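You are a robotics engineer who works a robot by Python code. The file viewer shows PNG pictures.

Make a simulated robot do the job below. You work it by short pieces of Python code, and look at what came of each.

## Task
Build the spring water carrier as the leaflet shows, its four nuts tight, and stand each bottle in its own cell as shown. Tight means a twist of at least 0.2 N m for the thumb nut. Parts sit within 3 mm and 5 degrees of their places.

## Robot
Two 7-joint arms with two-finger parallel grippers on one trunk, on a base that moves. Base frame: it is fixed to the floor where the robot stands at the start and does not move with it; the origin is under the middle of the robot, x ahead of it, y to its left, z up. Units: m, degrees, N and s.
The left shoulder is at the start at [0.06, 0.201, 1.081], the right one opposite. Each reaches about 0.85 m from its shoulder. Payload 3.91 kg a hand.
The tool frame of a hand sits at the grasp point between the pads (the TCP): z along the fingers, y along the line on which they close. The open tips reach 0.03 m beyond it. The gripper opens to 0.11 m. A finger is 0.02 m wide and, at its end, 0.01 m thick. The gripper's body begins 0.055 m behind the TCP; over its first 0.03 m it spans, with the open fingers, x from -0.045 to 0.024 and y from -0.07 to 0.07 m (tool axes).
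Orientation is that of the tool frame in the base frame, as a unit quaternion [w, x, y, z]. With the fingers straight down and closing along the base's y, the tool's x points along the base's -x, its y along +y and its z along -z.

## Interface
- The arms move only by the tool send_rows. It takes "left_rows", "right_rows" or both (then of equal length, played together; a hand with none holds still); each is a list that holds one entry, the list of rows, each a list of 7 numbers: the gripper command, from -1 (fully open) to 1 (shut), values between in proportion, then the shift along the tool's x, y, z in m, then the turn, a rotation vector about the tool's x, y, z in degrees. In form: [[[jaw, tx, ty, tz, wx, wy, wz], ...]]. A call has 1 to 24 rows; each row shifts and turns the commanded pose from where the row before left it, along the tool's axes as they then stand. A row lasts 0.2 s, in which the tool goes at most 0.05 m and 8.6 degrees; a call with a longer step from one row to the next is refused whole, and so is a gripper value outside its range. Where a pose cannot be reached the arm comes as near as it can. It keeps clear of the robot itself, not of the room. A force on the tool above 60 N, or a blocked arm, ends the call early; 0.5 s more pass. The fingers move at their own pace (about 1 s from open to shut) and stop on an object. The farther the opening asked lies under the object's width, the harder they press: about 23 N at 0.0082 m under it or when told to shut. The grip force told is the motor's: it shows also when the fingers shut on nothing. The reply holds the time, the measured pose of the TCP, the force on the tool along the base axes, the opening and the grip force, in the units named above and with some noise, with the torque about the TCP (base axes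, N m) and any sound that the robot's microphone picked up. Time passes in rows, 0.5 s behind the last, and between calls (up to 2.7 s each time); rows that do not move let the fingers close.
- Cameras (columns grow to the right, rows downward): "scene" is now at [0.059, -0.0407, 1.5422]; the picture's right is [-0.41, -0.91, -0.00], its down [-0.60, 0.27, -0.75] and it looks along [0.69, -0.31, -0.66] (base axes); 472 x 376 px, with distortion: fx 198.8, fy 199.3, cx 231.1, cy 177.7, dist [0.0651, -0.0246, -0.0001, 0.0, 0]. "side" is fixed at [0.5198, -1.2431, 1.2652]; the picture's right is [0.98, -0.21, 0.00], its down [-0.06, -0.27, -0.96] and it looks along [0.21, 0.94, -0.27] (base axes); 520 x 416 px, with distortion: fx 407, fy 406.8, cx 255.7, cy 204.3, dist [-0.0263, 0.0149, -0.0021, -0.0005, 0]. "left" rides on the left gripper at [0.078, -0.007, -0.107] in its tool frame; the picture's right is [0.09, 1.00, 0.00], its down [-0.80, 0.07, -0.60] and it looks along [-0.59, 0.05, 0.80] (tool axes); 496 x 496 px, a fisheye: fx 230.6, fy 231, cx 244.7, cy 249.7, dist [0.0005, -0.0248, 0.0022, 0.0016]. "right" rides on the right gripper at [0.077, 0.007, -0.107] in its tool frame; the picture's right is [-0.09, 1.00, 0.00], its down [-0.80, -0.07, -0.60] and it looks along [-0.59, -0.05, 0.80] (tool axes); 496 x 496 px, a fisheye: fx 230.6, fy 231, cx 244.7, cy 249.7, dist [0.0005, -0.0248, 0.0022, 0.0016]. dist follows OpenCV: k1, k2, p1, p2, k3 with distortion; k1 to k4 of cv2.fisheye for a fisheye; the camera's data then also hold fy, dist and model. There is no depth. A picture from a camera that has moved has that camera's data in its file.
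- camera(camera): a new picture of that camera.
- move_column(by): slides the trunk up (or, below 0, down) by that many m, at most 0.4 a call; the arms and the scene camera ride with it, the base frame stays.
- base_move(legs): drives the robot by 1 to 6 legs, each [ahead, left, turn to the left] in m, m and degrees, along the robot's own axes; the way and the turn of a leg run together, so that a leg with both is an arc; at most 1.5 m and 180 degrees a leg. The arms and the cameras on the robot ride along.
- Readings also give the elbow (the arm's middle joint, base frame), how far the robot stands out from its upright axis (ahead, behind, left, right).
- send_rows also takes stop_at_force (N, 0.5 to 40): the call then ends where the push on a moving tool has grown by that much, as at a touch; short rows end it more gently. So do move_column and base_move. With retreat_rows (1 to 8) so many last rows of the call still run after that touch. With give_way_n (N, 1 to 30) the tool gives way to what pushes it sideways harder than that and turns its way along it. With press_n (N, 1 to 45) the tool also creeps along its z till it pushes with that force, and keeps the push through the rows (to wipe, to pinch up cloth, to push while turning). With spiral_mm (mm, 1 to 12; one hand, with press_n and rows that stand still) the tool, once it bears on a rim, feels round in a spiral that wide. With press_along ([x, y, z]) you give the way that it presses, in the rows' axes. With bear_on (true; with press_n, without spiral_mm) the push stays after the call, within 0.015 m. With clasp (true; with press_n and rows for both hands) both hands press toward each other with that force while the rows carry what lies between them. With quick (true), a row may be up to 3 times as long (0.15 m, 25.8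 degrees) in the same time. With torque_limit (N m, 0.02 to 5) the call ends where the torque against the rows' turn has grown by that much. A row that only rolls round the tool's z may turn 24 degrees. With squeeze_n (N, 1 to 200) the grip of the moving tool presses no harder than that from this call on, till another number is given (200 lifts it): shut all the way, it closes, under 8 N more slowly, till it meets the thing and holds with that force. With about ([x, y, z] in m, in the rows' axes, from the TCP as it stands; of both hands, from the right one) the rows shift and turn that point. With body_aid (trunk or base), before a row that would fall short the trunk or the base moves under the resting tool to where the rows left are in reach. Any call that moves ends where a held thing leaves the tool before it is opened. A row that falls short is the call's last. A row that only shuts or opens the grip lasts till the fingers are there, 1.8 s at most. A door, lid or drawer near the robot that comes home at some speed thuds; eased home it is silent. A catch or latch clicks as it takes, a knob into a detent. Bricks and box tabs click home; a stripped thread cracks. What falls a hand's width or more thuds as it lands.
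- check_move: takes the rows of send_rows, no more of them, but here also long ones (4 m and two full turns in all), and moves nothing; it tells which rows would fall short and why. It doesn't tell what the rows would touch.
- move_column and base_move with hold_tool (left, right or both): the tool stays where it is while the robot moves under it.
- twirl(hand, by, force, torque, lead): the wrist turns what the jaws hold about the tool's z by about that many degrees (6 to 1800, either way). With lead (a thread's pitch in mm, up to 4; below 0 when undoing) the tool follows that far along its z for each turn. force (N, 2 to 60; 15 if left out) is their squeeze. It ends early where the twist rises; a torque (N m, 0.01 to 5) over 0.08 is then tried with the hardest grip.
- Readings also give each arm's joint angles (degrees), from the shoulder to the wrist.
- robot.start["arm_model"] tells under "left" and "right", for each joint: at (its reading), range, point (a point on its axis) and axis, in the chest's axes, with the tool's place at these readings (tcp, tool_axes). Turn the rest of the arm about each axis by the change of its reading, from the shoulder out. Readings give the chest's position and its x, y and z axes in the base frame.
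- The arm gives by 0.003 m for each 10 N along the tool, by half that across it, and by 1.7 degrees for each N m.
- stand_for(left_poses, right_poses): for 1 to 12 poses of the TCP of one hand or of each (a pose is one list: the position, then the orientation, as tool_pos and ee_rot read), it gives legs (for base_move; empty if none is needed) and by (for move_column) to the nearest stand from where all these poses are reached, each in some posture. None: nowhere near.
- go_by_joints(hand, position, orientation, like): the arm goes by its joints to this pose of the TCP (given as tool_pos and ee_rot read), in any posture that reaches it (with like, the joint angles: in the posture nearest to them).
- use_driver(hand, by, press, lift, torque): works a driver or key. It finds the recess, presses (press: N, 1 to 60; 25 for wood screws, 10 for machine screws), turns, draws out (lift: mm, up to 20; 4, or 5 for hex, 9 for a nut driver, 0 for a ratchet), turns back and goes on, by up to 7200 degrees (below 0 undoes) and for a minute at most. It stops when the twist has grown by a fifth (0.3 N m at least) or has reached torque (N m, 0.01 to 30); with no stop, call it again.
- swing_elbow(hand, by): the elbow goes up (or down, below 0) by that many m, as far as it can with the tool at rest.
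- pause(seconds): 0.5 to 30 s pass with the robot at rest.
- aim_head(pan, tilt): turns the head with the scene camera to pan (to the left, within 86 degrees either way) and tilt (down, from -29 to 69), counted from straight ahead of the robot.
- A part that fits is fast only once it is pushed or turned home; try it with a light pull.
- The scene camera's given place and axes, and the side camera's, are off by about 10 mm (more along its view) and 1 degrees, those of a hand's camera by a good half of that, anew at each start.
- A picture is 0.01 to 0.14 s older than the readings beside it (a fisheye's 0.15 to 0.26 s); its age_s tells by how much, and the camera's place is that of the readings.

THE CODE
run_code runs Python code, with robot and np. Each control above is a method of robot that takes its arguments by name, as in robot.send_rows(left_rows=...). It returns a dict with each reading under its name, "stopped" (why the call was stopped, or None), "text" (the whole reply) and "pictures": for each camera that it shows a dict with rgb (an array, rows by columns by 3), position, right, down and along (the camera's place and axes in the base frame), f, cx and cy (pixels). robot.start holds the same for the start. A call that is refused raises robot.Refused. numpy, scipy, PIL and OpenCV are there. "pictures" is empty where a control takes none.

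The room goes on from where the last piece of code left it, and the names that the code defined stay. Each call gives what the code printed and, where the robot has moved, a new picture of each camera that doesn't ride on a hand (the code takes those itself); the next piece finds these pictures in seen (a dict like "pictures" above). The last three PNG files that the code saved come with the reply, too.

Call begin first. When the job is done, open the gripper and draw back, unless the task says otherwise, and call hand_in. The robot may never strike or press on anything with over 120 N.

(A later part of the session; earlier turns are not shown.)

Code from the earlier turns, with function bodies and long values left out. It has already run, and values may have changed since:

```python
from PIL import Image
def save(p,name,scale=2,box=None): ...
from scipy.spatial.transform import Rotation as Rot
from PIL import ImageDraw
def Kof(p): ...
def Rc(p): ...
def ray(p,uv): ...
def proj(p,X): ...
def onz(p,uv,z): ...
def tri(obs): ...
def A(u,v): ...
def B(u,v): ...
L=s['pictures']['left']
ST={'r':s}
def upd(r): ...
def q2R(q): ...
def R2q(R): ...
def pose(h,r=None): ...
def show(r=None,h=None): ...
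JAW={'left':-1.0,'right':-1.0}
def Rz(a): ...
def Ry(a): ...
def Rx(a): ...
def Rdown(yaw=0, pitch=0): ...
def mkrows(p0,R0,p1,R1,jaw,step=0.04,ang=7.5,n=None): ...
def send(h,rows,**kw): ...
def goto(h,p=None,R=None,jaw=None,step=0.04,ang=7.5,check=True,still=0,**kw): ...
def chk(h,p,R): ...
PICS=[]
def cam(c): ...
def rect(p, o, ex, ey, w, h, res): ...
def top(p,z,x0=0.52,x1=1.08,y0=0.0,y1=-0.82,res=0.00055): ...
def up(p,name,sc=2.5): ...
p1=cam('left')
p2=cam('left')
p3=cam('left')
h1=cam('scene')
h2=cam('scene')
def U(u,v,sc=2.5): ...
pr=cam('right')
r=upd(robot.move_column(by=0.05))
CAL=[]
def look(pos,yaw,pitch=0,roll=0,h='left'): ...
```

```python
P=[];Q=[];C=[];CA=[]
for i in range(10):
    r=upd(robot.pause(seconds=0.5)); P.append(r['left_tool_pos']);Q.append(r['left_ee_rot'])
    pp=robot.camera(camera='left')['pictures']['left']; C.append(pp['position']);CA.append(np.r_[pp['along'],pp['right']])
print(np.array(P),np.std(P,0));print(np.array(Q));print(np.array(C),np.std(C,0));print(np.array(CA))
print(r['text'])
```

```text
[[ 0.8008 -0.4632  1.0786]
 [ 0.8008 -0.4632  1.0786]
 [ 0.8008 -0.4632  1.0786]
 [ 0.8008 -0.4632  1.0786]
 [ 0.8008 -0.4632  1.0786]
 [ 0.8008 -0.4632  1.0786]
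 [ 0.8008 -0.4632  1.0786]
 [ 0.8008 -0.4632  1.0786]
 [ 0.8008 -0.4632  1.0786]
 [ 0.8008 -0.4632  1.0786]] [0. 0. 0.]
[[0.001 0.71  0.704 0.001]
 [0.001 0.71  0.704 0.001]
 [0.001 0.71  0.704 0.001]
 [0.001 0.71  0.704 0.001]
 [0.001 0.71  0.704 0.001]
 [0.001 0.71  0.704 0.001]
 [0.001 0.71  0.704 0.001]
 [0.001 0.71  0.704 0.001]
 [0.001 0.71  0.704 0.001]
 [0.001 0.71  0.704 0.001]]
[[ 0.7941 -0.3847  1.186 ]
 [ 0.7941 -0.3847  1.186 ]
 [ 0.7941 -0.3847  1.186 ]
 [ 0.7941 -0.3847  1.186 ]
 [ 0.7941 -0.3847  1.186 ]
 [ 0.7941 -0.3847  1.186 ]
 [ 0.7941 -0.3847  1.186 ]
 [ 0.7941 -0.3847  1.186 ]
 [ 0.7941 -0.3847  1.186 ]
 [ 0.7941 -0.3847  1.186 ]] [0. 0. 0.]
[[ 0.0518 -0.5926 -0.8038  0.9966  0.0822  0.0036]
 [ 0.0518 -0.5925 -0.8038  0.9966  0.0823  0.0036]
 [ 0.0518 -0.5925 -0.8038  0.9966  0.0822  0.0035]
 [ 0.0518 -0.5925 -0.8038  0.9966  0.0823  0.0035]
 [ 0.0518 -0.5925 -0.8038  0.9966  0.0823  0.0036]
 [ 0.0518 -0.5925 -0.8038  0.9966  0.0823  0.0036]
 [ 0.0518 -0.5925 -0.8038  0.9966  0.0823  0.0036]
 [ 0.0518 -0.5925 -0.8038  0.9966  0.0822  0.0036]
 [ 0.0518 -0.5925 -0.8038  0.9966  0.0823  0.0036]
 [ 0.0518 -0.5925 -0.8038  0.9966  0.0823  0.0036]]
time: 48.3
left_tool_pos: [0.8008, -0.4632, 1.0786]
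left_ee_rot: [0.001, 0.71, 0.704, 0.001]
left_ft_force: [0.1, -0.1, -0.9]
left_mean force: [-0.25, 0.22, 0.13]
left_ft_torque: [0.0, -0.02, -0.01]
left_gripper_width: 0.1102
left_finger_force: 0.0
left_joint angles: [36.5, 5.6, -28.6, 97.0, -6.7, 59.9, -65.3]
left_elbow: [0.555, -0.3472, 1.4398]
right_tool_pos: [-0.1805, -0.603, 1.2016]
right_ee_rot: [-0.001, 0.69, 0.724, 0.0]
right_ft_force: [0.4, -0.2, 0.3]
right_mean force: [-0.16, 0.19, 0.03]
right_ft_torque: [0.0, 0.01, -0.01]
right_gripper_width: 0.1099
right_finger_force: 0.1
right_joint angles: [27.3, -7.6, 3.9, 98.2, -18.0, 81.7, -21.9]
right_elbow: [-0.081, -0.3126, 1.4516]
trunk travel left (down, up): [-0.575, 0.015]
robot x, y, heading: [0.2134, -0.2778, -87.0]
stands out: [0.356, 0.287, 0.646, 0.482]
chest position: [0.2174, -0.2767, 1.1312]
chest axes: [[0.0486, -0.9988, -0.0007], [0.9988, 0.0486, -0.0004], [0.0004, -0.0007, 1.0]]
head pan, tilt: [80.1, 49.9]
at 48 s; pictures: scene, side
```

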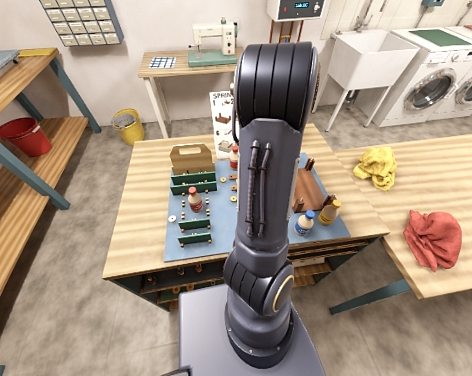

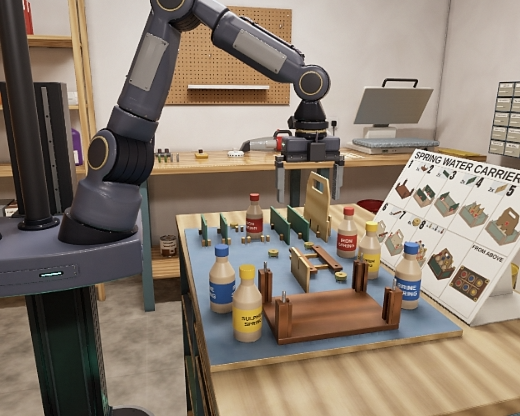

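```python
for p in PICS:
    if p['cam']=='left':
        print(p['id'],p['tR'].T@(p['position']-p['tp']),p['tR'].T@p['along'],p['tR'].T@p['right'])
```

```text
0 [ 0.0775 -0.0094 -0.106 ] [-0.5913  0.0542  0.8046] [ 0.0881  0.9961 -0.0022]
1 [ 0.0772 -0.0061 -0.1072] [-0.5905  0.051   0.8054] [0.0878 0.9962 0.0012]
2 [ 0.0786 -0.0065 -0.108 ] [-0.5912  0.0518  0.8049] [ 0.0871  0.9962 -0.0003]
3 [ 0.078  -0.0068 -0.1064] [-0.5922  0.0516  0.8042] [0.0874 0.9962 0.0004]
4 [ 0.0774 -0.0063 -0.1084] [-0.5896  0.0525  0.806 ] [0.0906 0.9959 0.0014]
8 [ 0.0781 -0.0058 -0.107 ] [-0.592   0.052   0.8043] [ 0.0869  0.9962 -0.0006]
9 [ 0.0753 -0.007  -0.1057] [-0.5925  0.0535  0.8038] [ 0.087   0.9962 -0.0021]
10 [ 0.0784 -0.0071 -0.1074] [-0.5921  0.0544  0.8039] [ 0.0904  0.9959 -0.0008]
at 48 s; pictures: none, as the robot has not moved
```

```python
CAL.append(look([0.82,-0.42,1.08],-135))
CAL.append(look([0.80,-0.40,1.08],-178))
CAL.append(look([0.84,-0.38,1.16],-90,-12))
CAL.append(look([0.80,-0.40,1.06],-20,0,12))
CAL.append(look([0.76,-0.40,1.05],0,-15))
CAL.append(look([0.82,-0.40,1.08],45))
CAL.append(look([0.83,-0.38,1.08],90))
CAL.append(look([0.83,-0.42,1.09],135))
CAL.append(look([0.83,-0.43,1.16],70,10,-10))
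CAL.append(look([0.83,-0.42,1.07],0,15))
def sheet(ps,name,sc=1.0,box=None,cols=4):
    ims=[Image.fromarray(np.ascontiguousarray(np.rot90(p['rgb'],2))) for p in ps]
    if box: ims=[i.crop(box) for i in ims]
    w,h=ims[0].size; w=int(w*sc);h=int(h*sc)
    S=Image.new('RGB',(w*cols,h*((len(ims)+cols-1)//cols)))
    for k,i in enumerate(ims): S.paste(i.resize((w,h),Image.LANCZOS),(k%cols*w,k//cols*h))
    S.save(name)
sheet(CAL[1:],'a.png',1,(0,190,496,496),3)
```

```text
11 [ 0.8192 -0.418   1.0815] 0.3 [44.5, 5.5, -28.7, 95.2, -3.5, 60.9, -119.2]
12 [ 0.8014 -0.399   1.0788] 0.2 [46.6, 1.8, -27.4, 100.5, -5.4, 58.6, -162.4]
13 [ 0.8378 -0.3827  1.1591] 0.2 [43.2, 3.5, -27.7, 83.2, -16.7, 78.3, -70.1]
14 [ 0.8016 -0.3978  1.0604] 0.5 [38.7, 4.3, -29.2, 103.1, -21.4, 56.0, 10.8]
15 [ 0.7599 -0.4016  1.051 ] 0.4 [45.4, 7.8, -31.9, 100.3, 2.7, 68.4, 9.4]
16 [ 0.8204 -0.3984  1.08  ] 0.1 [41.0, 5.0, -35.8, 96.3, -1.9, 60.0, 56.8]
17 [ 0.8286 -0.3797  1.0806] 0.2 [40.5, 6.3, -40.6, 94.7, 0.9, 60.8, 96.7]
18 [ 0.8309 -0.4226  1.0904] 0.5 [32.3, 7.9, -42.9, 91.8, -0.4, 63.1, 148.1]
19 [ 0.8301 -0.428   1.159 ] 0.6 [23.9, -4.0, -35.2, 93.5, -25.6, 65.0, 105.9]
20 [ 0.8293 -0.4199  1.0693] 0.4 [26.5, 1.1, -42.7, 105.9, -16.5, 41.0, 27.3]
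at 74 s; pictures: scene, side, a.png
```

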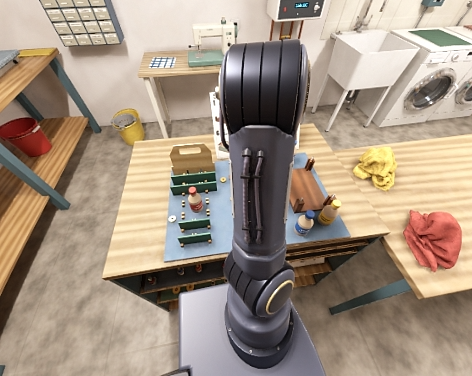

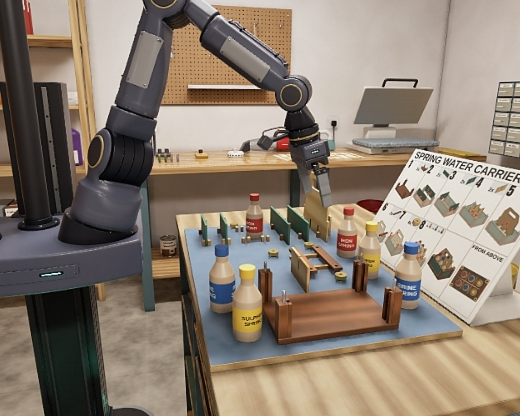

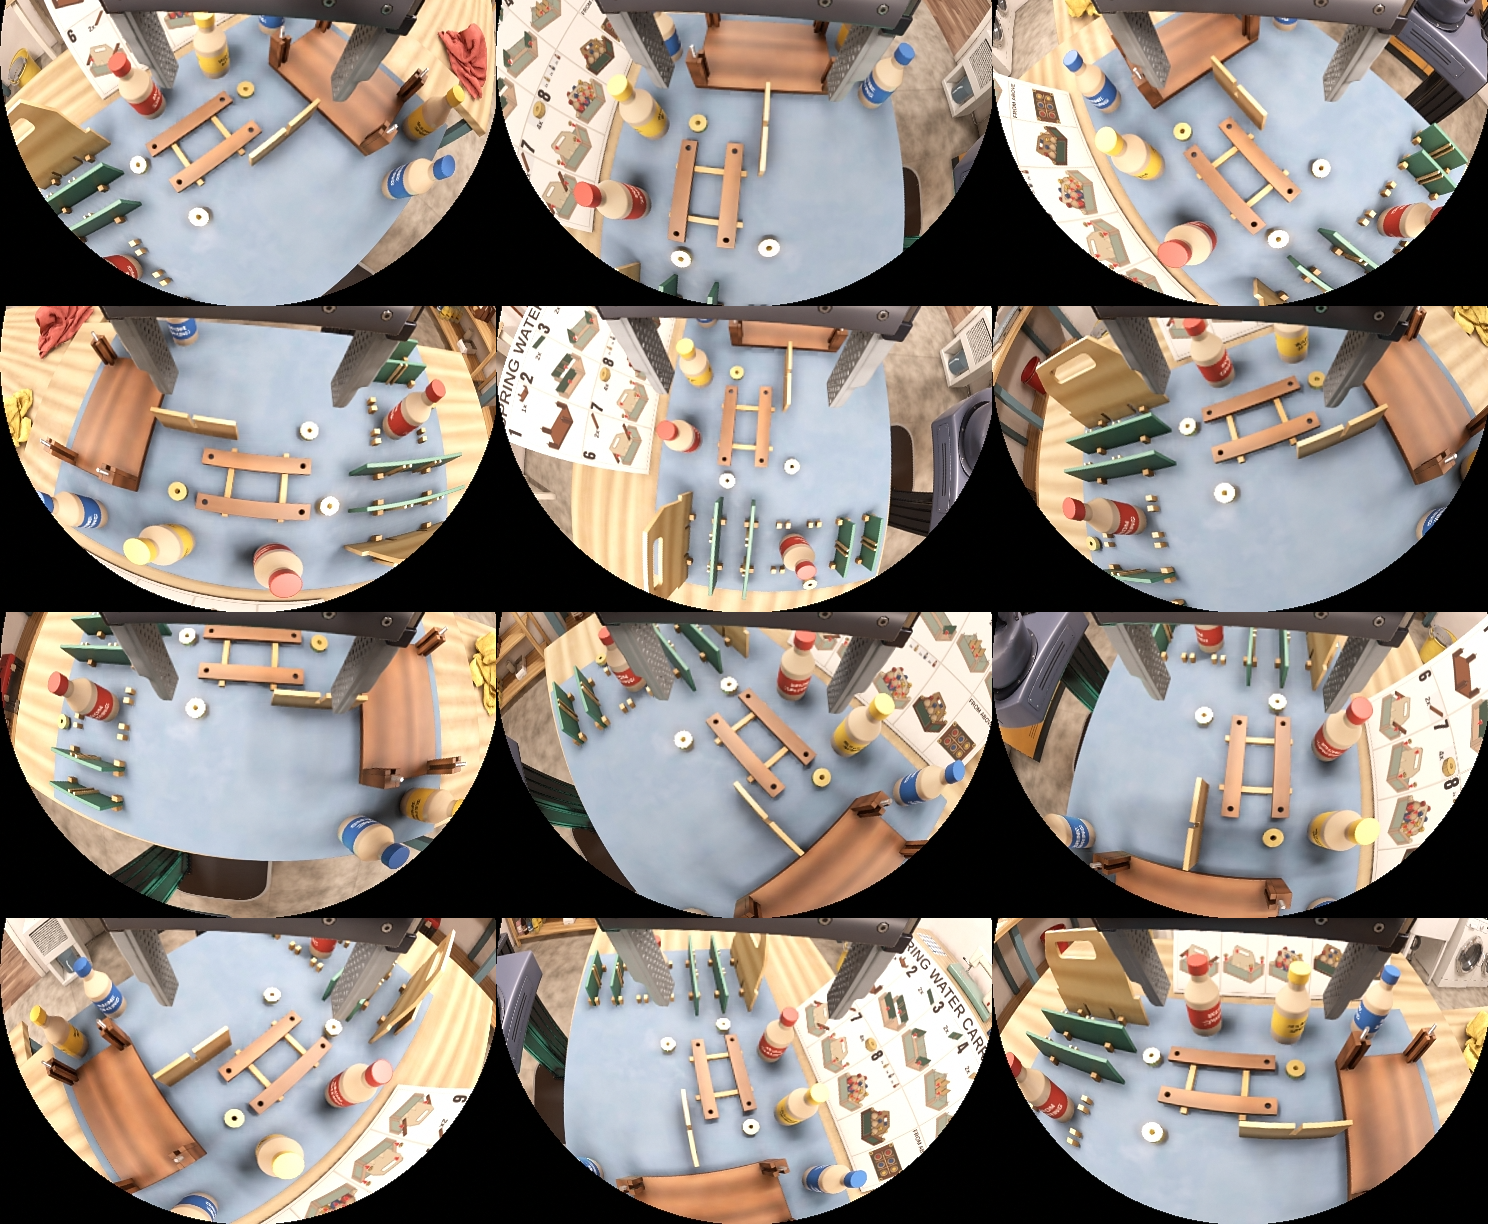

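```python
from scipy.optimize import least_squares
from scipy import ndimage as ndi
X0=tri([(CAL[0],U(492,737)),(CAL[2],U(450,1058))])[0];print(X0)
X0=[onz(CAL[0],U(*uv),0.882) for uv in [(492,737),(691,751),(478,833),(692,853),(436,744),(753,767),(451,918)]]
X0=np.array(X0);print(X0)
def blob(p,uv,win=7,rad=4.5):
    g=p['rgb'].astype(float).mean(2)
    d=ndi.gaussian_filter(g,4)-ndi.gaussian_filter(g,1.5)
    # ring test: dark centre, all-round brighter ring
    best=None
    for v in range(int(uv[1])-win,int(uv[1])+win+1):
        for u in range(int(uv[0])-win,int(uv[0])+win+1):
            if not(8<u<487 and 8<v<487): continue
            ring=[g[int(round(v+4.2*np.sin(a))),int(round(u+4.2*np.cos(a)))] for a in np.arange(12)*np.pi/6]
            sc_=np.percentile(ring,10)-g[v-1:v+2,u-1:u+2].mean()
            if best is None or sc_>best[0]: best=(sc_,u,v,np.median(ring))
    if best is None or best[0]<25: return None
    _,u,v,bg=best; c=np.array([u,v],float)
    yy,xx=np.mgrid[v-6:v+7,u-6:u+7]; pa=g[v-6:v+7,u-6:u+7]; lo=pa[5:8,5:8].min()
    w=np.clip(((bg-pa)/(bg-lo)-0.2)/0.45,0,1)
    for it in range(3):
        m=w*(np.hypot(xx-c[0],yy-c[1])<rad); c=np.array([(m*xx).sum(),(m*yy).sum()])/m.sum()
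    return c
RAW={}
def corr(p,x):
    q=dict(p); R=Rc(p); u,_,vt=np.linalg.svd(R);R=u@vt
    q['position']=p['position']+R@x[:3]; R2=R@Rot.from_rotvec(x[3:6]).as_matrix()
    q['right'],q['down'],q['along']=R2.T
    if len(x)>6:
        q['f']=p['f']*(1+x[6]);q['fy']=p['fy']*(1+x[6]); 
    if len(x)>7:
        q['cx']=p['cx']+x[7]*100;q['cy']=p['cy']+x[8]*100
    return q
def fit(x,X,win,nx=6):
    obs=[]
    for i,p in enumerate(CAL):
        q=corr(p,x)
        for j in range(len(X)):
            uv=proj(q,X[j])
            if uv[1]>285: continue
            c=blob(p,uv,win)
            if c is not None: obs.append((i,j,c))
    def res(v):
        qs=[corr(p,v[:nx]) for p in CAL];XX=v[nx:].reshape(-1,3)
        return np.concatenate([proj(qs[i],XX[j])-c for i,j,c in obs])
    o=least_squares(res,np.r_[np.r_[x,np.zeros(9)][:nx],X.ravel()],loss='soft_l1',f_scale=0.3,x_scale=0.001)
    e=o.fun.reshape(-1,2);print(len(obs),'rms',np.sqrt((e**2).mean()),'med',np.median(np.abs(e)),'x',o.x[:3]*1000,np.degrees(o.x[3:6]),o.x[6:nx])
    return o.x[:nx],o.x[nx:].reshape(-1,3),obs,e
x,X,obs,e=fit(np.zeros(6),X0,9)
x,X,obs,e=fit(x,X,4)
print(X)
for i in range(len(CAL)):
    m=[k for k,o in enumerate(obs) if o[0]==i]; print(i,len(m),e[m].mean(0),e[m].std(0))
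x7,X7,_,_=fit(x,X,3,7);print(X7)
x9,X9,_,_=fit(x,X,3,9);print(X9)
```

```text
[ 0.8779 -0.3291  0.8871]
[[ 0.8805 -0.3282  0.882 ]
 [ 0.8828 -0.4507  0.882 ]
 [ 0.8185 -0.3313  0.882 ]
 [ 0.8194 -0.4538  0.882 ]
 [ 0.871  -0.293   0.882 ]
 [ 0.8744 -0.4888  0.882 ]
 [ 0.7657 -0.3243  0.882 ]]
90 rms 0.4335387798185226 med 0.23840069943213393 x [ 2.0256 -1.1565  0.2716] [-0.1469  0.0842 -0.1398] []
90 rms 0.4335387798185226 med 0.23840069943213393 x [ 2.0256 -1.1565  0.2716] [-0.1469  0.0842 -0.1398] []
[[ 0.8787 -0.328   0.8863]
 [ 0.8801 -0.4482  0.8865]
 [ 0.8169 -0.331   0.8861]
 [ 0.8181 -0.4512  0.8863]
 [ 0.8703 -0.2913  0.8832]
 [ 0.874  -0.4867  0.8832]
 [ 0.7646 -0.3233  0.8829]]
0 7 [-0.4744  0.097 ] [0.0842 0.0329]
1 7 [-0.1638 -0.82  ] [0.1925 0.2433]
2 7 [-0.2687  0.1966] [0.1032 0.1473]
3 7 [ 0.023  -1.1285] [0.0644 0.1021]
4 7 [0.1578 0.1681] [0.1029 0.1148]
5 7 [-0.1892 -0.1756] [0.0914 0.1044]
6 7 [0.0103 0.1679] [0.1836 0.0543]
7 6 [0.4449 0.1917] [0.082 0.107]
8 7 [-0.4939 -0.0591] [0.133  0.1047]
9 7 [-0.2092 -0.0445] [0.1045 0.0746]
10 7 [ 0.6943 -0.2879] [0.049  0.1298]
11 7 [0.319  0.7181] [0.1216 0.156 ]
12 7 [0.5387 0.1115] [0.1371 0.1356]
90 rms 0.4302602839140108 med 0.24810480504223165 x [ 1.7976 -0.6007 -2.9607] [-0.0373  0.1211 -0.1299] [0.0099]
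[[ 0.8787 -0.328   0.8862]
 [ 0.8801 -0.4482  0.8862]
 [ 0.8169 -0.331   0.8859]
 [ 0.8181 -0.4513  0.8859]
 [ 0.8702 -0.2915  0.8833]
 [ 0.874  -0.4867  0.8829]
 [ 0.7646 -0.3233  0.8828]]
90 rms 0.4286291760884588 med 0.24127719561128913 x [ 2.266   0.5437 -4.6405] [-0.3315  0.4078 -0.0706] [0.0151 0.015  0.0187]
[[ 0.8787 -0.3281  0.8867]
 [ 0.8801 -0.4482  0.8866]
 [ 0.8169 -0.3311  0.8865]
 [ 0.8181 -0.4512  0.8863]
 [ 0.8701 -0.2917  0.8838]
 [ 0.874  -0.4867  0.8831]
 [ 0.7647 -0.3234  0.8833]]
at 74 s; pictures: none, as the robot has not moved
```

```python
LP=[p for p in PICS if p['cam']=='left']
tc=np.mean([p['tR'].T@(p['position']-p['tp']) for p in LP],0)
Rtc=Rot.from_matrix([p['tR'].T@Rc(p) for p in LP]).mean().as_matrix()
print(tc,Rtc, np.std([p['tR'].T@(p['position']-p['tp']) for p in LP],0), np.degrees(np.std([Rot.from_matrix(Rtc.T@p['tR'].T@Rc(p)).as_rotvec() for p in LP],0)))
def blend(p,w,wr=None):
    wr=w if wr is None else wr
    q=dict(p); R=Rot.from_matrix([Rc(p),p['tR']@Rtc]).mean(weights=[1-wr+1e-9,wr+1e-9]).as_matrix()
    q['position']=(1-w)*p['position']+w*(p['tp']+R@Rtc.T@tc); q['right'],q['down'],q['along']=R.T
    return q
for w,wr in [(0,0),(0.3,0),(0.5,0),(1,0),(0,0.5),(0.5,0.5),(1,1)]:
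    cs=[blend(p,w,wr) for p in CAL]
    def res(v):
        qs=[corr(p,v[:6]) for p in cs];XX=v[6:].reshape(-1,3)
        return np.concatenate([proj(qs[i],XX[j])-c for i,j,c in obs])
    o=least_squares(res,np.r_[x,X.ravel()],x_scale=0.001)
    print(w,wr,np.sqrt((o.fun**2).mean()),o.x[:3]*1000,np.degrees(o.x[3:6]),o.x[6:9])
```

```text
[ 0.0775 -0.007  -0.107 ] [[ 0.0883 -0.8011 -0.592 ]
 [ 0.9961  0.0709  0.0527]
 [-0.0002 -0.5944  0.8042]] [0.0008 0.0009 0.0007] [0.0715 0.0853 0.0853]
0 0 0.42316486191510505 [ 2.0481 -2.3159  0.0127] [-0.326   0.0751 -0.1205] [ 0.8787 -0.3282  0.8862]
0.3 0 0.31541633051980206 [ 1.4719 -1.4765 -0.3114] [-0.2533  0.1577 -0.0593] [ 0.8787 -0.3282  0.887 ]
0.5 0 0.2656558900049464 [ 1.0825 -0.937  -0.5332] [-0.2063  0.2136 -0.0183] [ 0.8787 -0.3282  0.8875]
1 0 0.2877971359983665 [ 0.0901  0.3411 -1.108 ] [-0.0943  0.3565  0.0841] [ 0.8787 -0.3282  0.8884]
0 0.5 0.4260455694268564 [ 1.9298 -1.533  -0.8708] [-0.3057  0.0762 -0.0722] [ 0.8789 -0.3281  0.8869]
0.5 0.5 0.2588255223590077 [ 0.8898 -0.3448 -1.2247] [-0.1934  0.2313  0.0209] [ 0.8788 -0.3282  0.888 ]
1 1 0.28686417824291355 [-0.4374  1.1498 -2.1147] [-0.0827  0.4242  0.1439] [ 0.8789 -0.3281  0.8891]
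at 74 s; pictures: none, as the robot has not moved
```

```python
cs=[blend(p,0.72,0.5) for p in CAL]
def res(v):
    qs=[corr(p,v[:6]) for p in cs];XX=v[6:].reshape(-1,3)
    return np.concatenate([proj(qs[i],XX[j])-c for i,j,c in obs])
o=least_squares(res,np.r_[x,X.ravel()],x_scale=0.001)
XC=o.x[:6].copy(); LM=o.x[6:].reshape(-1,3).copy(); print(np.sqrt((o.fun**2).mean()),XC[:3]*1000,np.degrees(XC[3:]));print(LM)
J=o.jac; print('sd',np.sqrt(np.diag(np.linalg.inv(J.T@J)))[:9]*0.24*2.6*1000)
def fix(p):
    if p.get('fixed') or p['cam']!='left': return p
    q=corr(blend(p,0.72,0.5),XC); q['fixed']=True
    # best estimate of tool pose
    b=blend(p,0.72,0.5); q['tR2']=Rc(b)@Rtc.T; q['tp2']=b['position']-q['tR2']@tc
    return q
_cam=cam
def cam(c):
    p=fix(_cam(c)); PICS[p['id']]=p; return p
for i in range(len(PICS)): PICS[i]=fix(PICS[i])
def topv(p,z,cx,cy,hx,hy=None,res=None,grid=0.01,px=700,marks=None):
    hy=hy or hx; res=res or 2*max(hx,hy)/px
    a=rect(p,[cx+hx,cy+hy,z],[0,-1,0],[-1,0,0],2*hy,2*hx,res)
    im=Image.fromarray(a); d=ImageDraw.Draw(im,'RGBA')
    if grid:
        for gx in np.arange(np.ceil((cx-hx)/grid),np.floor((cx+hx)/grid)+1)*grid:
            v=(cx+hx-gx)/res; d.line([(0,v),(im.width,v)],fill=(0,255,255,70)); d.text((2,v),'%.3f'%gx,fill=(0,0,0,255))
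        for gy in np.arange(np.ceil((cy-hy)/grid),np.floor((cy+hy)/grid)+1)*grid:
            u=(cy+hy-gy)/res; d.line([(u,0),(u,im.height)],fill=(0,255,255,70)); d.text((u+2,2),'%.3f'%gy,fill=(0,0,0,255))
    for m in (marks or []):
        m=np.atleast_2d(m); pts=[((cy+hy-a_[1])/res,(cx+hx-a_[0])/res) for a_ in m]
        if len(pts)==1: u,v=pts[0]; d.ellipse([u-2,v-2,u+2,v+2],fill=(255,0,255,255))
        else: d.line(pts,fill=(255,0,255,200))
    d.text((im.width-90,im.height-14),'#%d z=%.4f'%(p.get('id',-1),z),fill=(255,0,0,255))
    return im
def tile(ims,name,cols=2):
    w=max(i.width for i in ims);h=max(i.height for i in ims)
    S=Image.new('RGB',(w*cols,h*((len(ims)+cols-1)//cols)))
    for k,i in enumerate(ims): S.paste(i,(k%cols*w,k//cols*h))
    S.save(name)
V=[look([0.80,-0.65,1.06],0),look([0.80,-0.67,1.06],-90),look([0.78,-0.65,1.06],-178)]
tile([topv(p,0.945,0.79,-0.64,0.16,0.12,grid=0.02,px=700) for p in V],'a.png',3)
up(V[1],'b.png')
```

```text
0.23678953487924415 [ 0.4245  0.1453 -1.3901] [-0.1464  0.3009  0.0619]
[[ 0.8788 -0.3282  0.8883]
 [ 0.88   -0.4484  0.8884]
 [ 0.817  -0.3312  0.8884]
 [ 0.818  -0.4514  0.8882]
 [ 0.8704 -0.2915  0.8856]
 [ 0.8739 -0.487   0.8849]
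 [ 0.7647 -0.3234  0.8851]]
sd [0.9289 1.1534 0.6419 2.8468 2.6742 2.0917 0.4575 0.5284 1.717 ]
21 [ 0.7988 -0.6484  1.0618] 0.2 [20.4, 27.1, -31.2, 75.5, 0.4, 65.7, 40.1]
22 [ 0.8002 -0.6724  1.0594] 0.1 [31.1, 28.6, -13.0, 70.3, -9.3, 68.4, -42.2]
23 [ 0.782  -0.6492  1.0603] 0.2 [41.2, 23.2, 2.7, 78.9, -18.2, 66.0, -123.8]
at 83 s; pictures: scene, side, a.png, b.png
```

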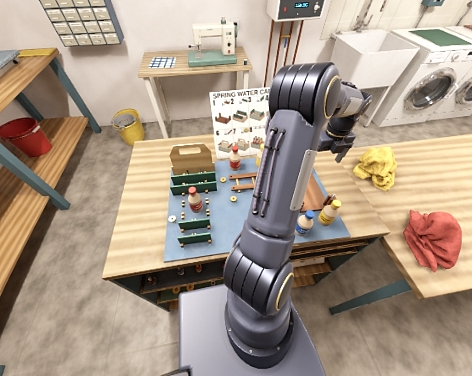

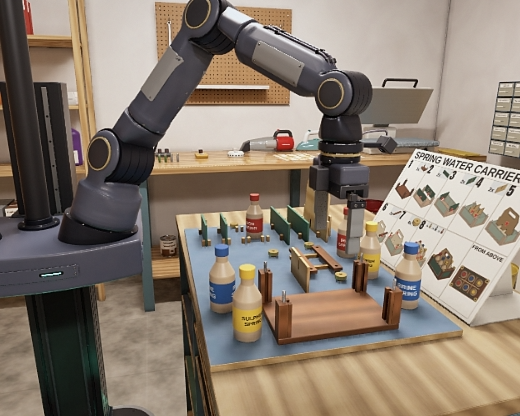

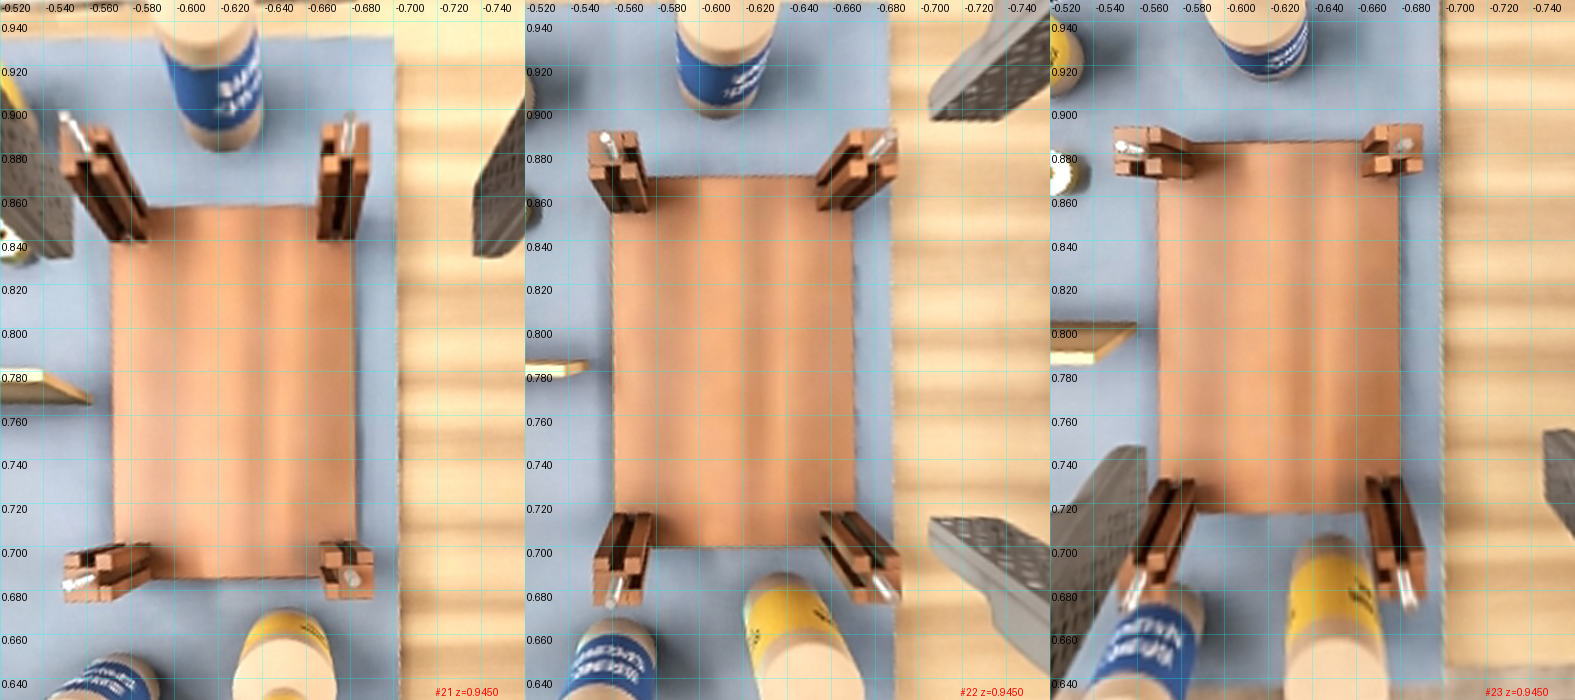

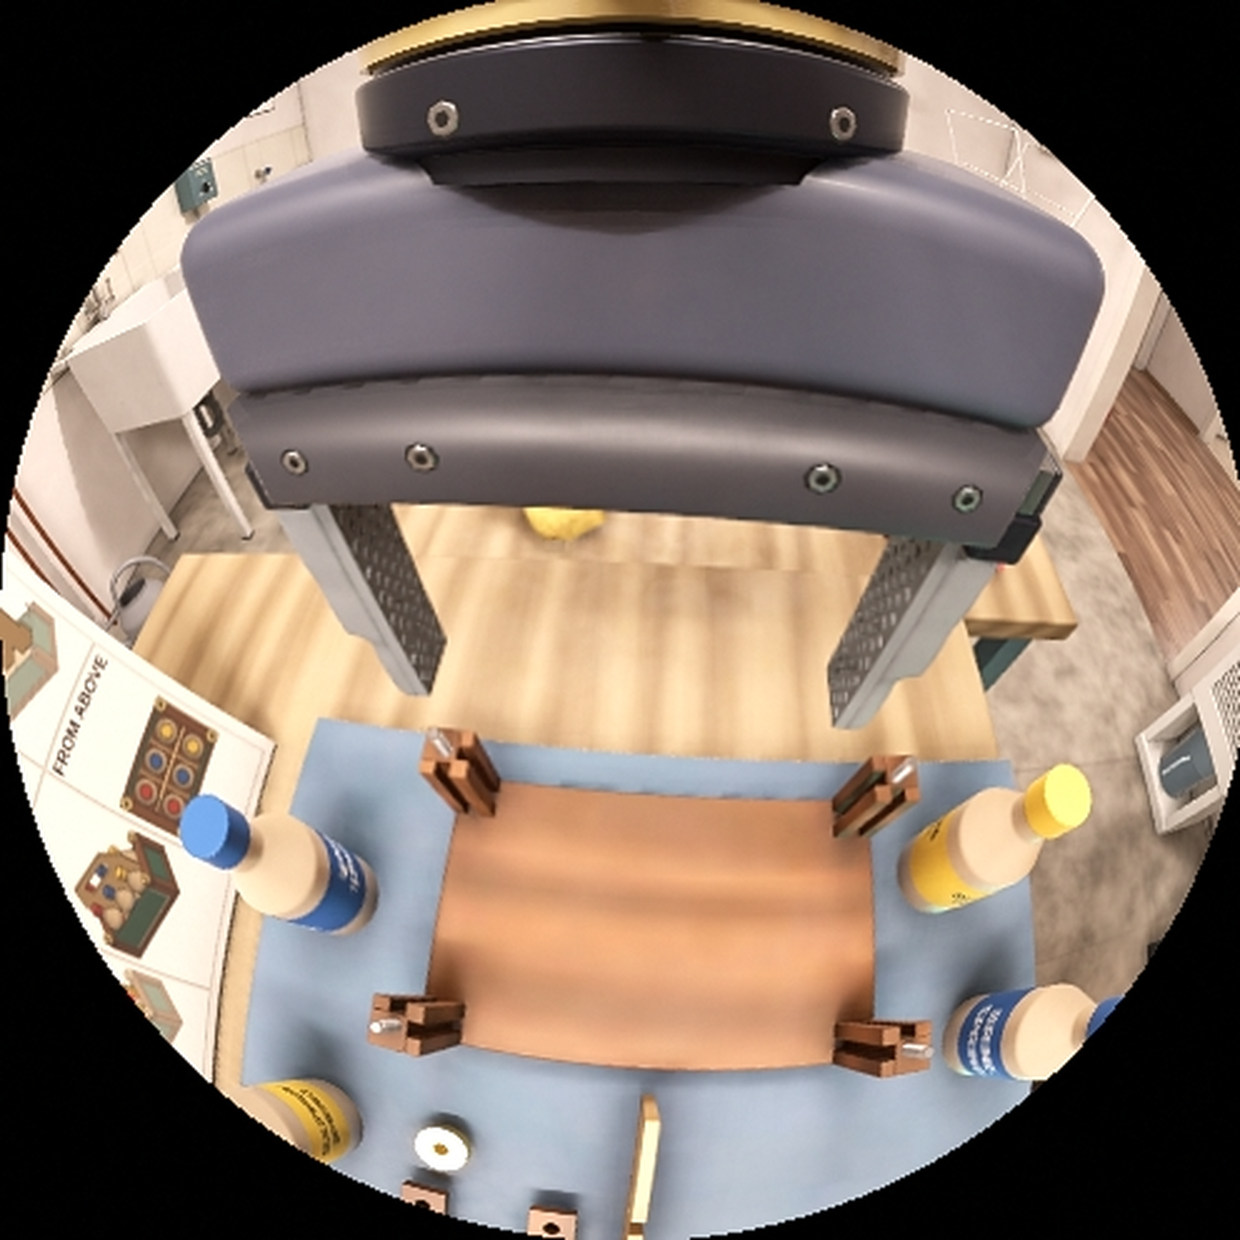

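```python
def jawfor(w): return float(np.clip(1-2*w/0.11,-1,1))
def grip(h,w=None,jaw=None,**kw):
    JAW[h]=jawfor(w) if jaw is None else jaw
    r=send(h,[[JAW[h],0,0,0,0,0,0]],**kw); return r
grip('left',0.012)
PV={}
PV['FL']=look([0.81,-0.575,0.985],-178)
PV['FR']=look([0.81,-0.685,0.985],-178)
goto('left',[0.785,-0.63,1.04])
goto('left',R=Rdown(-90));goto('left',R=Rdown(0))
PV['NR']=look([0.76,-0.675,0.985],0)
PV['NL']=look([0.76,-0.57,0.985],0)
PC={'FL':(0.882,-0.561),'FR':(0.882,-0.681),'NL':(0.686,-0.562),'NR':(0.686,-0.682)}
tile([topv(PV[k],0.946,*PC[k],0.02,grid=0.005,px=600) for k in ['FL','FR','NL','NR']],'a.png',2)
up(PV['NL'],'b.png')
```

```text
24 [ 0.8092 -0.5746  0.9844] 0.2 [52.0, 24.3, 0.7, 89.1, -16.0, 51.9, -133.8]
25 [ 0.8068 -0.6868  0.987 ] 0.2 [41.4, 36.0, 1.4, 70.6, -18.5, 61.3, -123.9]
off by [ 0.0039 -0.001  -0.0011] 0.2
26 [ 0.7592 -0.6753  0.9863] 0.4 [17.8, 33.4, -30.4, 82.7, 2.0, 53.6, 44.6]
27 [ 0.7605 -0.5699  0.9861] 0.2 [22.0, 22.3, -33.1, 99.0, -0.7, 46.0, 36.1]
at 99 s; pictures: scene, side, a.png, b.png
```

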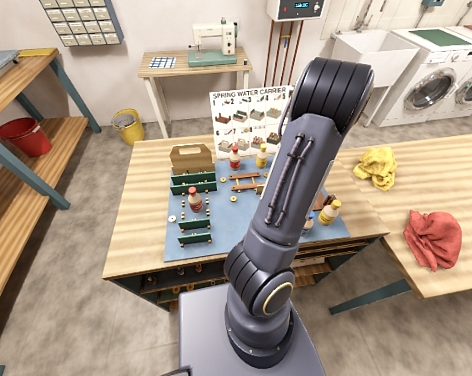

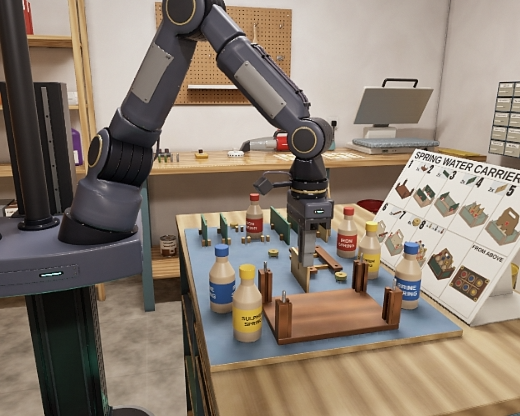

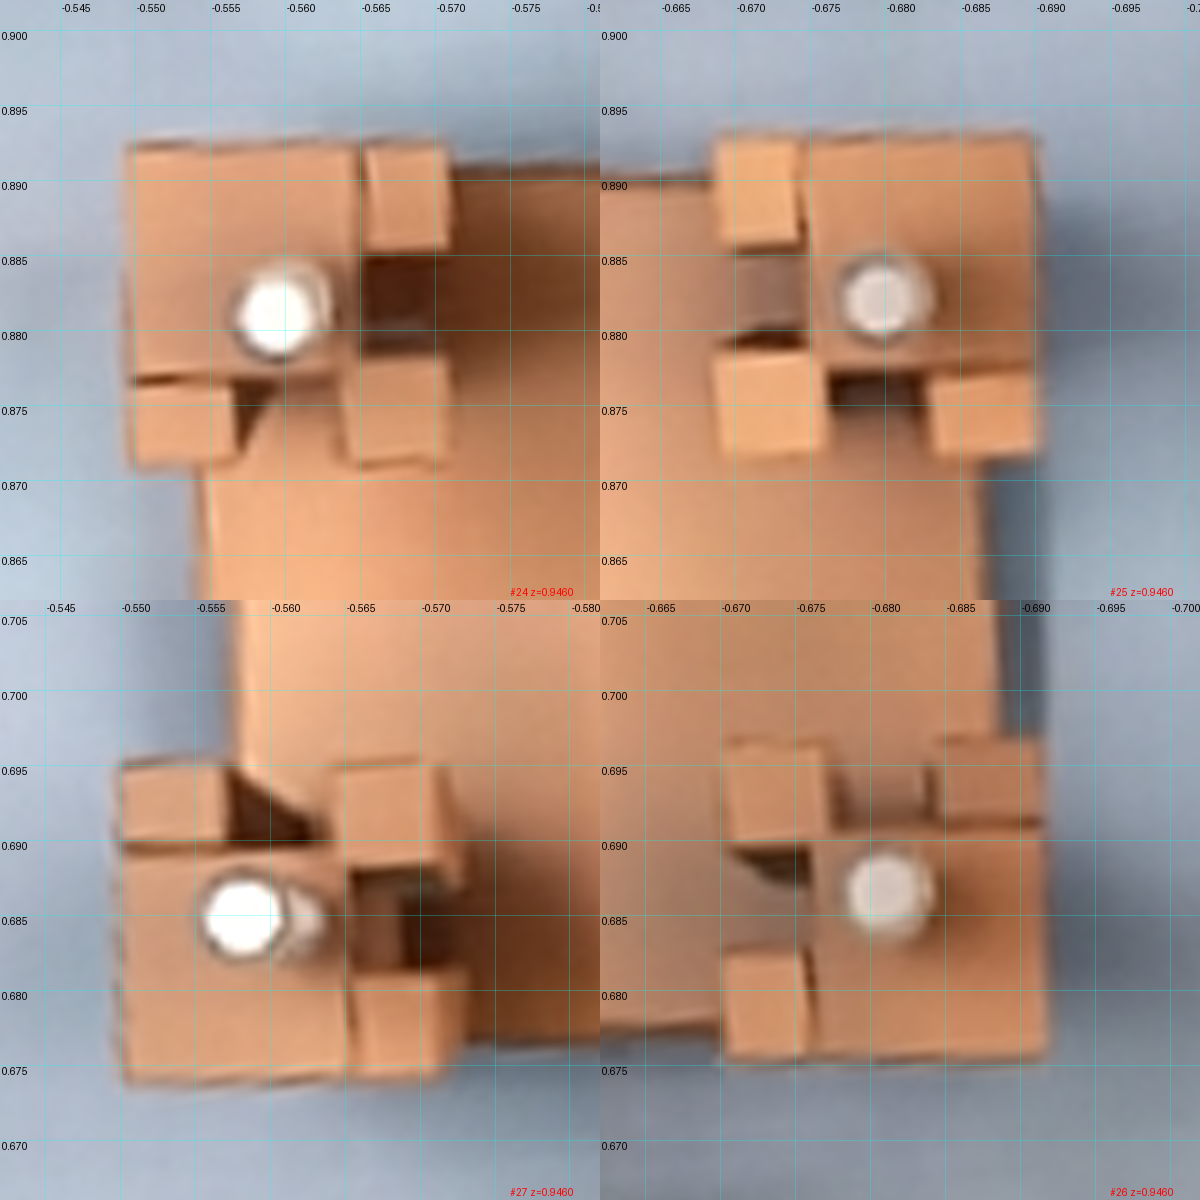

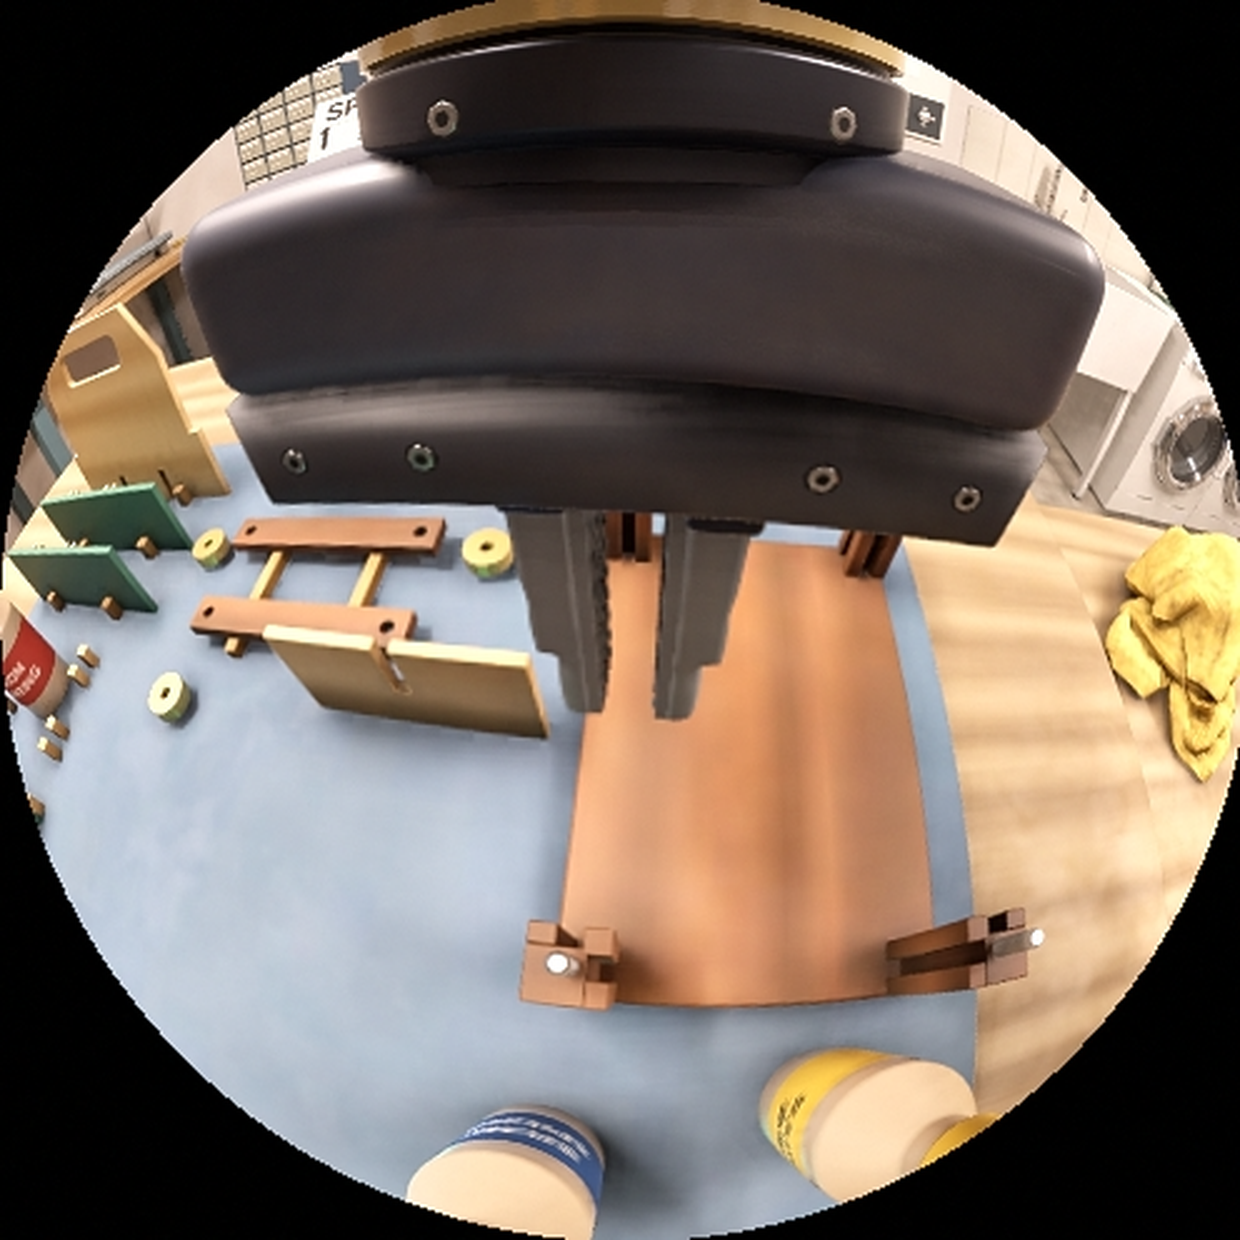

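```python
def pert(p,d):
    q=dict(p); q['position']=p['position']+d[:3]; R=Rot.from_rotvec(d[3:6]).as_matrix()@Rc(p); q['right'],q['down'],q['along']=R.T; return q
def boxhit(o,X,Rb,cb,hb):
    # does the ray from o to X pass the box (axes Rb, centre cb, halves hb)?
    a=(o-cb)@Rb; d=(X-o)@Rb; d=np.where(np.abs(d)<1e-12,1e-12,d)
    t1=(-hb-a)/d;t2=(hb-a)/d; tn=np.minimum(t1,t2).max(1);tf=np.maximum(t1,t2).min(1)
    return (tn<tf)&(tn<0.995)&(tf>0)
def visible(p,X,extra=()):
    uv=np.atleast_2d(proj(p,X)); ok=(np.hypot(uv[:,0]-247.5,uv[:,1]-247.5)<238)&(uv[:,1]<272+ (uv[:,0]-100)*0.05)
    w=p.get('w',0.11); tp,tR=p['tp2'],p['tR2']
    for sg in(-1,1):
        ok&=~boxhit(p['position'],X,tR,tp+tR@np.array([0,sg*(w/2+0.007),-0.012]),np.array([0.0125,0.011,0.044]))
    for b in list(extra)+list(p.get('occ',[])): ok&=~boxhit(p['position'],X,*b)
    return ok
def samp(segs,ds=0.0015,trim=0.001):
    idx=[]
    for k,(a,b) in enumerate(segs):
        Ln=np.linalg.norm(np.array(b)-np.array(a)); n=int(np.clip(round((Ln-2*trim)/ds)+1,2,25))
        for t in np.linspace(trim/Ln,1-trim/Ln,n): idx.append((k,t))
    idx=np.array(idx); return idx[:,0].astype(int),idx[:,1]
def findedge(p,X,T,rng,minc=6):
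    uv=np.atleast_2d(proj(p,X)); tt=np.atleast_2d(proj(p,X+T*1e-4))-uv; tt/=np.linalg.norm(tt,axis=1)[:,None]+1e-12; n=np.c_[-tt[:,1],tt[:,0]]
    ss=np.arange(-rng-1,rng+1.01,0.25); im=p['rgb'].astype(np.float32); prof=0
    for o_ in(-0.8,0,0.8):
        c=uv[:,None]+n[:,None]*ss[None,:,None]+tt[:,None]*o_
        prof=prof+np.stack([ndi.map_coordinates(im[...,ch],[c[...,1],c[...,0]],order=1,mode='nearest') for ch in range(3)],-1)/3
    g=np.linalg.norm(ndi.gaussian_filter1d(prof,2.2,axis=1,order=1),axis=2)*4
    gw=g*np.exp(-0.5*(ss/(rng*1.0))**2)
    ismax=np.zeros_like(g,bool); ismax[:,1:-1]=(g[:,1:-1]>=g[:,:-2])&(g[:,1:-1]>g[:,2:]); ismax&=(np.abs(ss)<=rng)
    k=np.argmax(gw*ismax,1); i=np.arange(len(k)); kk=np.clip(k,1,len(ss)-2)
    a,b,c_=g[i,kk-1],g[i,kk],g[i,kk+1]; off=0.5*(a-c_)/np.minimum(a-2*b+c_,-1e-9)
    sv=ss[kk]+np.clip(off,-1,1)*0.25; ok=ismax[i,k]&(b>minc)
    return uv+n*sv[:,None],n,ok,b
def edgefit(views,model,x0,sig,rngs=(4,3,2,1.5),ps=0.00035,rs=0.001,ds=0.0015,verbose=True,extra=()):
    x0=np.array(x0,float);sig=np.array(sig,float); nx=len(x0); nv=len(views)
    sc_=np.r_[sig,np.tile([ps]*3+[rs]*3,nv)]; v=np.zeros(len(sc_))
    def segs(x,i): 
        try: return np.array(model(x,views[i]))
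        except TypeError: return np.array(model(x))
    for rng in rngs:
        data=[]; vv=v*sc_
        for i,p in enumerate(views):
            S=segs(x0+vv[:nx],i); k,t=samp(S,ds); X=S[k,0]*(1-t[:,None])+S[k,1]*t[:,None]; T=S[k,1]-S[k,0];T/=np.linalg.norm(T,axis=1)[:,None]
            q=pert(p,vv[nx+6*i:nx+6*i+6]); e,n,ok,b=findedge(q,X,T,rng); ok&=visible(q,X,extra)
            data.append((k[ok],t[ok],e[ok],n[ok],np.clip(b[ok]/25,0.3,1)))
        def res(v):
            vv=v*sc_; out=[]
            for i,p in enumerate(views):
                k,t,e,n,w=data[i]
                if len(k)==0: continue
                S=segs(x0+vv[:nx],i);X=S[k,0]*(1-t[:,None])+S[k,1]*t[:,None]
                r=((np.atleast_2d(proj(pert(p,vv[nx+6*i:nx+6*i+6]),X))-e)*n).sum(1)/0.4
                out.append(np.sign(r)*np.sqrt(np.log1p(r**2))*w*0.7)
            return np.r_[np.concatenate(out),v]
        o=least_squares(res,v,max_nfev=15,diff_step=None); v=o.x
    vv=v*sc_; qs=[pert(p,vv[nx+6*i:nx+6*i+6]) for i,p in enumerate(views)]
    sd=np.sqrt(np.diag(np.linalg.inv(o.jac.T@o.jac)))[:nx]*sig
    if verbose:
        print('x',np.round(x0+vv[:nx],5).tolist()); print('sd',np.round(sd,5).tolist(),'n',[len(d[0]) for d in data],'med',round(float(np.median(np.abs(o.fun[:-len(v)]))),2))
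    return x0+vv[:nx],qs,vv[nx:].reshape(-1,6)
def overlay(p,segs,box=None,sc=5,pad=15,col=(255,0,255,170)):
    S=np.array(segs); P=[np.atleast_2d(proj(p,a+(b-a)*np.linspace(0,1,12)[:,None])) for a,b in S]
    P=[495-a for a in P]
    if box is None:
        al=np.concatenate(P); box=(max(0,int(al[:,0].min()-pad)),max(0,int(al[:,1].min()-pad)),min(496,int(al[:,0].max()+pad)),min(496,int(al[:,1].max()+pad)))
    im=Image.fromarray(np.ascontiguousarray(np.rot90(p['rgb'],2))).crop(box); im=im.resize((int(im.width*sc),int(im.height*sc)),Image.BICUBIC); d=ImageDraw.Draw(im,'RGBA')
    for a in P: d.line([((u-box[0]+.5)*sc-.5,(v-box[1]+.5)*sc-.5) for u,v in a],fill=col)
    return im
def loop(P): return [(np.array(P[i]),np.array(P[(i+1)%len(P)])) for i in range(len(P))]
def carrier(x,plate=True):
    cx,cy,yaw,zt,hx,hy,a,g,d,zf=x; R=Rz(np.degrees(yaw)); c=np.array([cx,cy,0]); S=[]
    for sx in(-1,1):
        for sy in(-1,1):
            P=[(a,a),(a,-a),(g,-a),(g,-d),(-g,-d),(-g,-a),(-a,-a),(-a,-g),(-d,-g),(-d,g),(-a,g),(-a,a)]
            S+=loop([c+R@np.array([sx*(hx+u),sy*(hy+v),zt]) for u,v in P])
    if plate:
        for sg in(-1,1):
            S.append((c+R@np.array([-hx+0.035,sg*(hy+a),zf]),c+R@np.array([hx-0.035,sg*(hy+a),zf])))
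            S.append((c+R@np.array([sg*(hx+a),-hy+0.03,zf]),c+R@np.array([sg*(hx+a),hy-0.03,zf])))
    return S
for p in PV.values(): p['w']=0.012
_cam2=_cam
def cam(c):
    p=fix(_cam(c)); PICS[p['id']]=p
    if c in('left','right'): p['w']=ST['r'][c+'_gripper_width']
    return p
VS=list(PV.values())+[PICS[i] for i in (21,22,23)]
CX,qs,dv=edgefit(VS,carrier,[0.7837,-0.6203,0.005,0.946,0.0984,0.06,0.011,0.0035,0.005,0.882],[.003,.003,.02,.004,.002,.002,.001,.001,.001,.005])
print(dv[:,:3]*1000)
tile([overlay(qs[i],carrier(CX),sc=3) for i in (0,2,4,5)],'a.png',2)
```

```text
x [0.78371, -0.62002, 0.00827, 0.94436, 0.09812, 0.05991, 0.01087, 0.00355, 0.0049, 0.88263]
sd [0.00015, 0.00015, 0.00047, 0.00031, 0.00014, 0.0001, 3e-05, 4e-05, 6e-05, 0.00043] n [204, 216, 205, 204, 366, 383, 347] med 0.37
[[-0.4797  0.4812 -0.727 ]
 [-0.0728  0.2987  0.0507]
 [-0.1537  0.1366  0.031 ]
 [ 0.2954 -0.6441  0.2205]
 [-0.4639 -0.7903 -0.0826]
 [ 1.0194  0.3368  0.4272]
 [-0.1448  0.1773  0.0897]]
at 99 s; pictures: a.png
```

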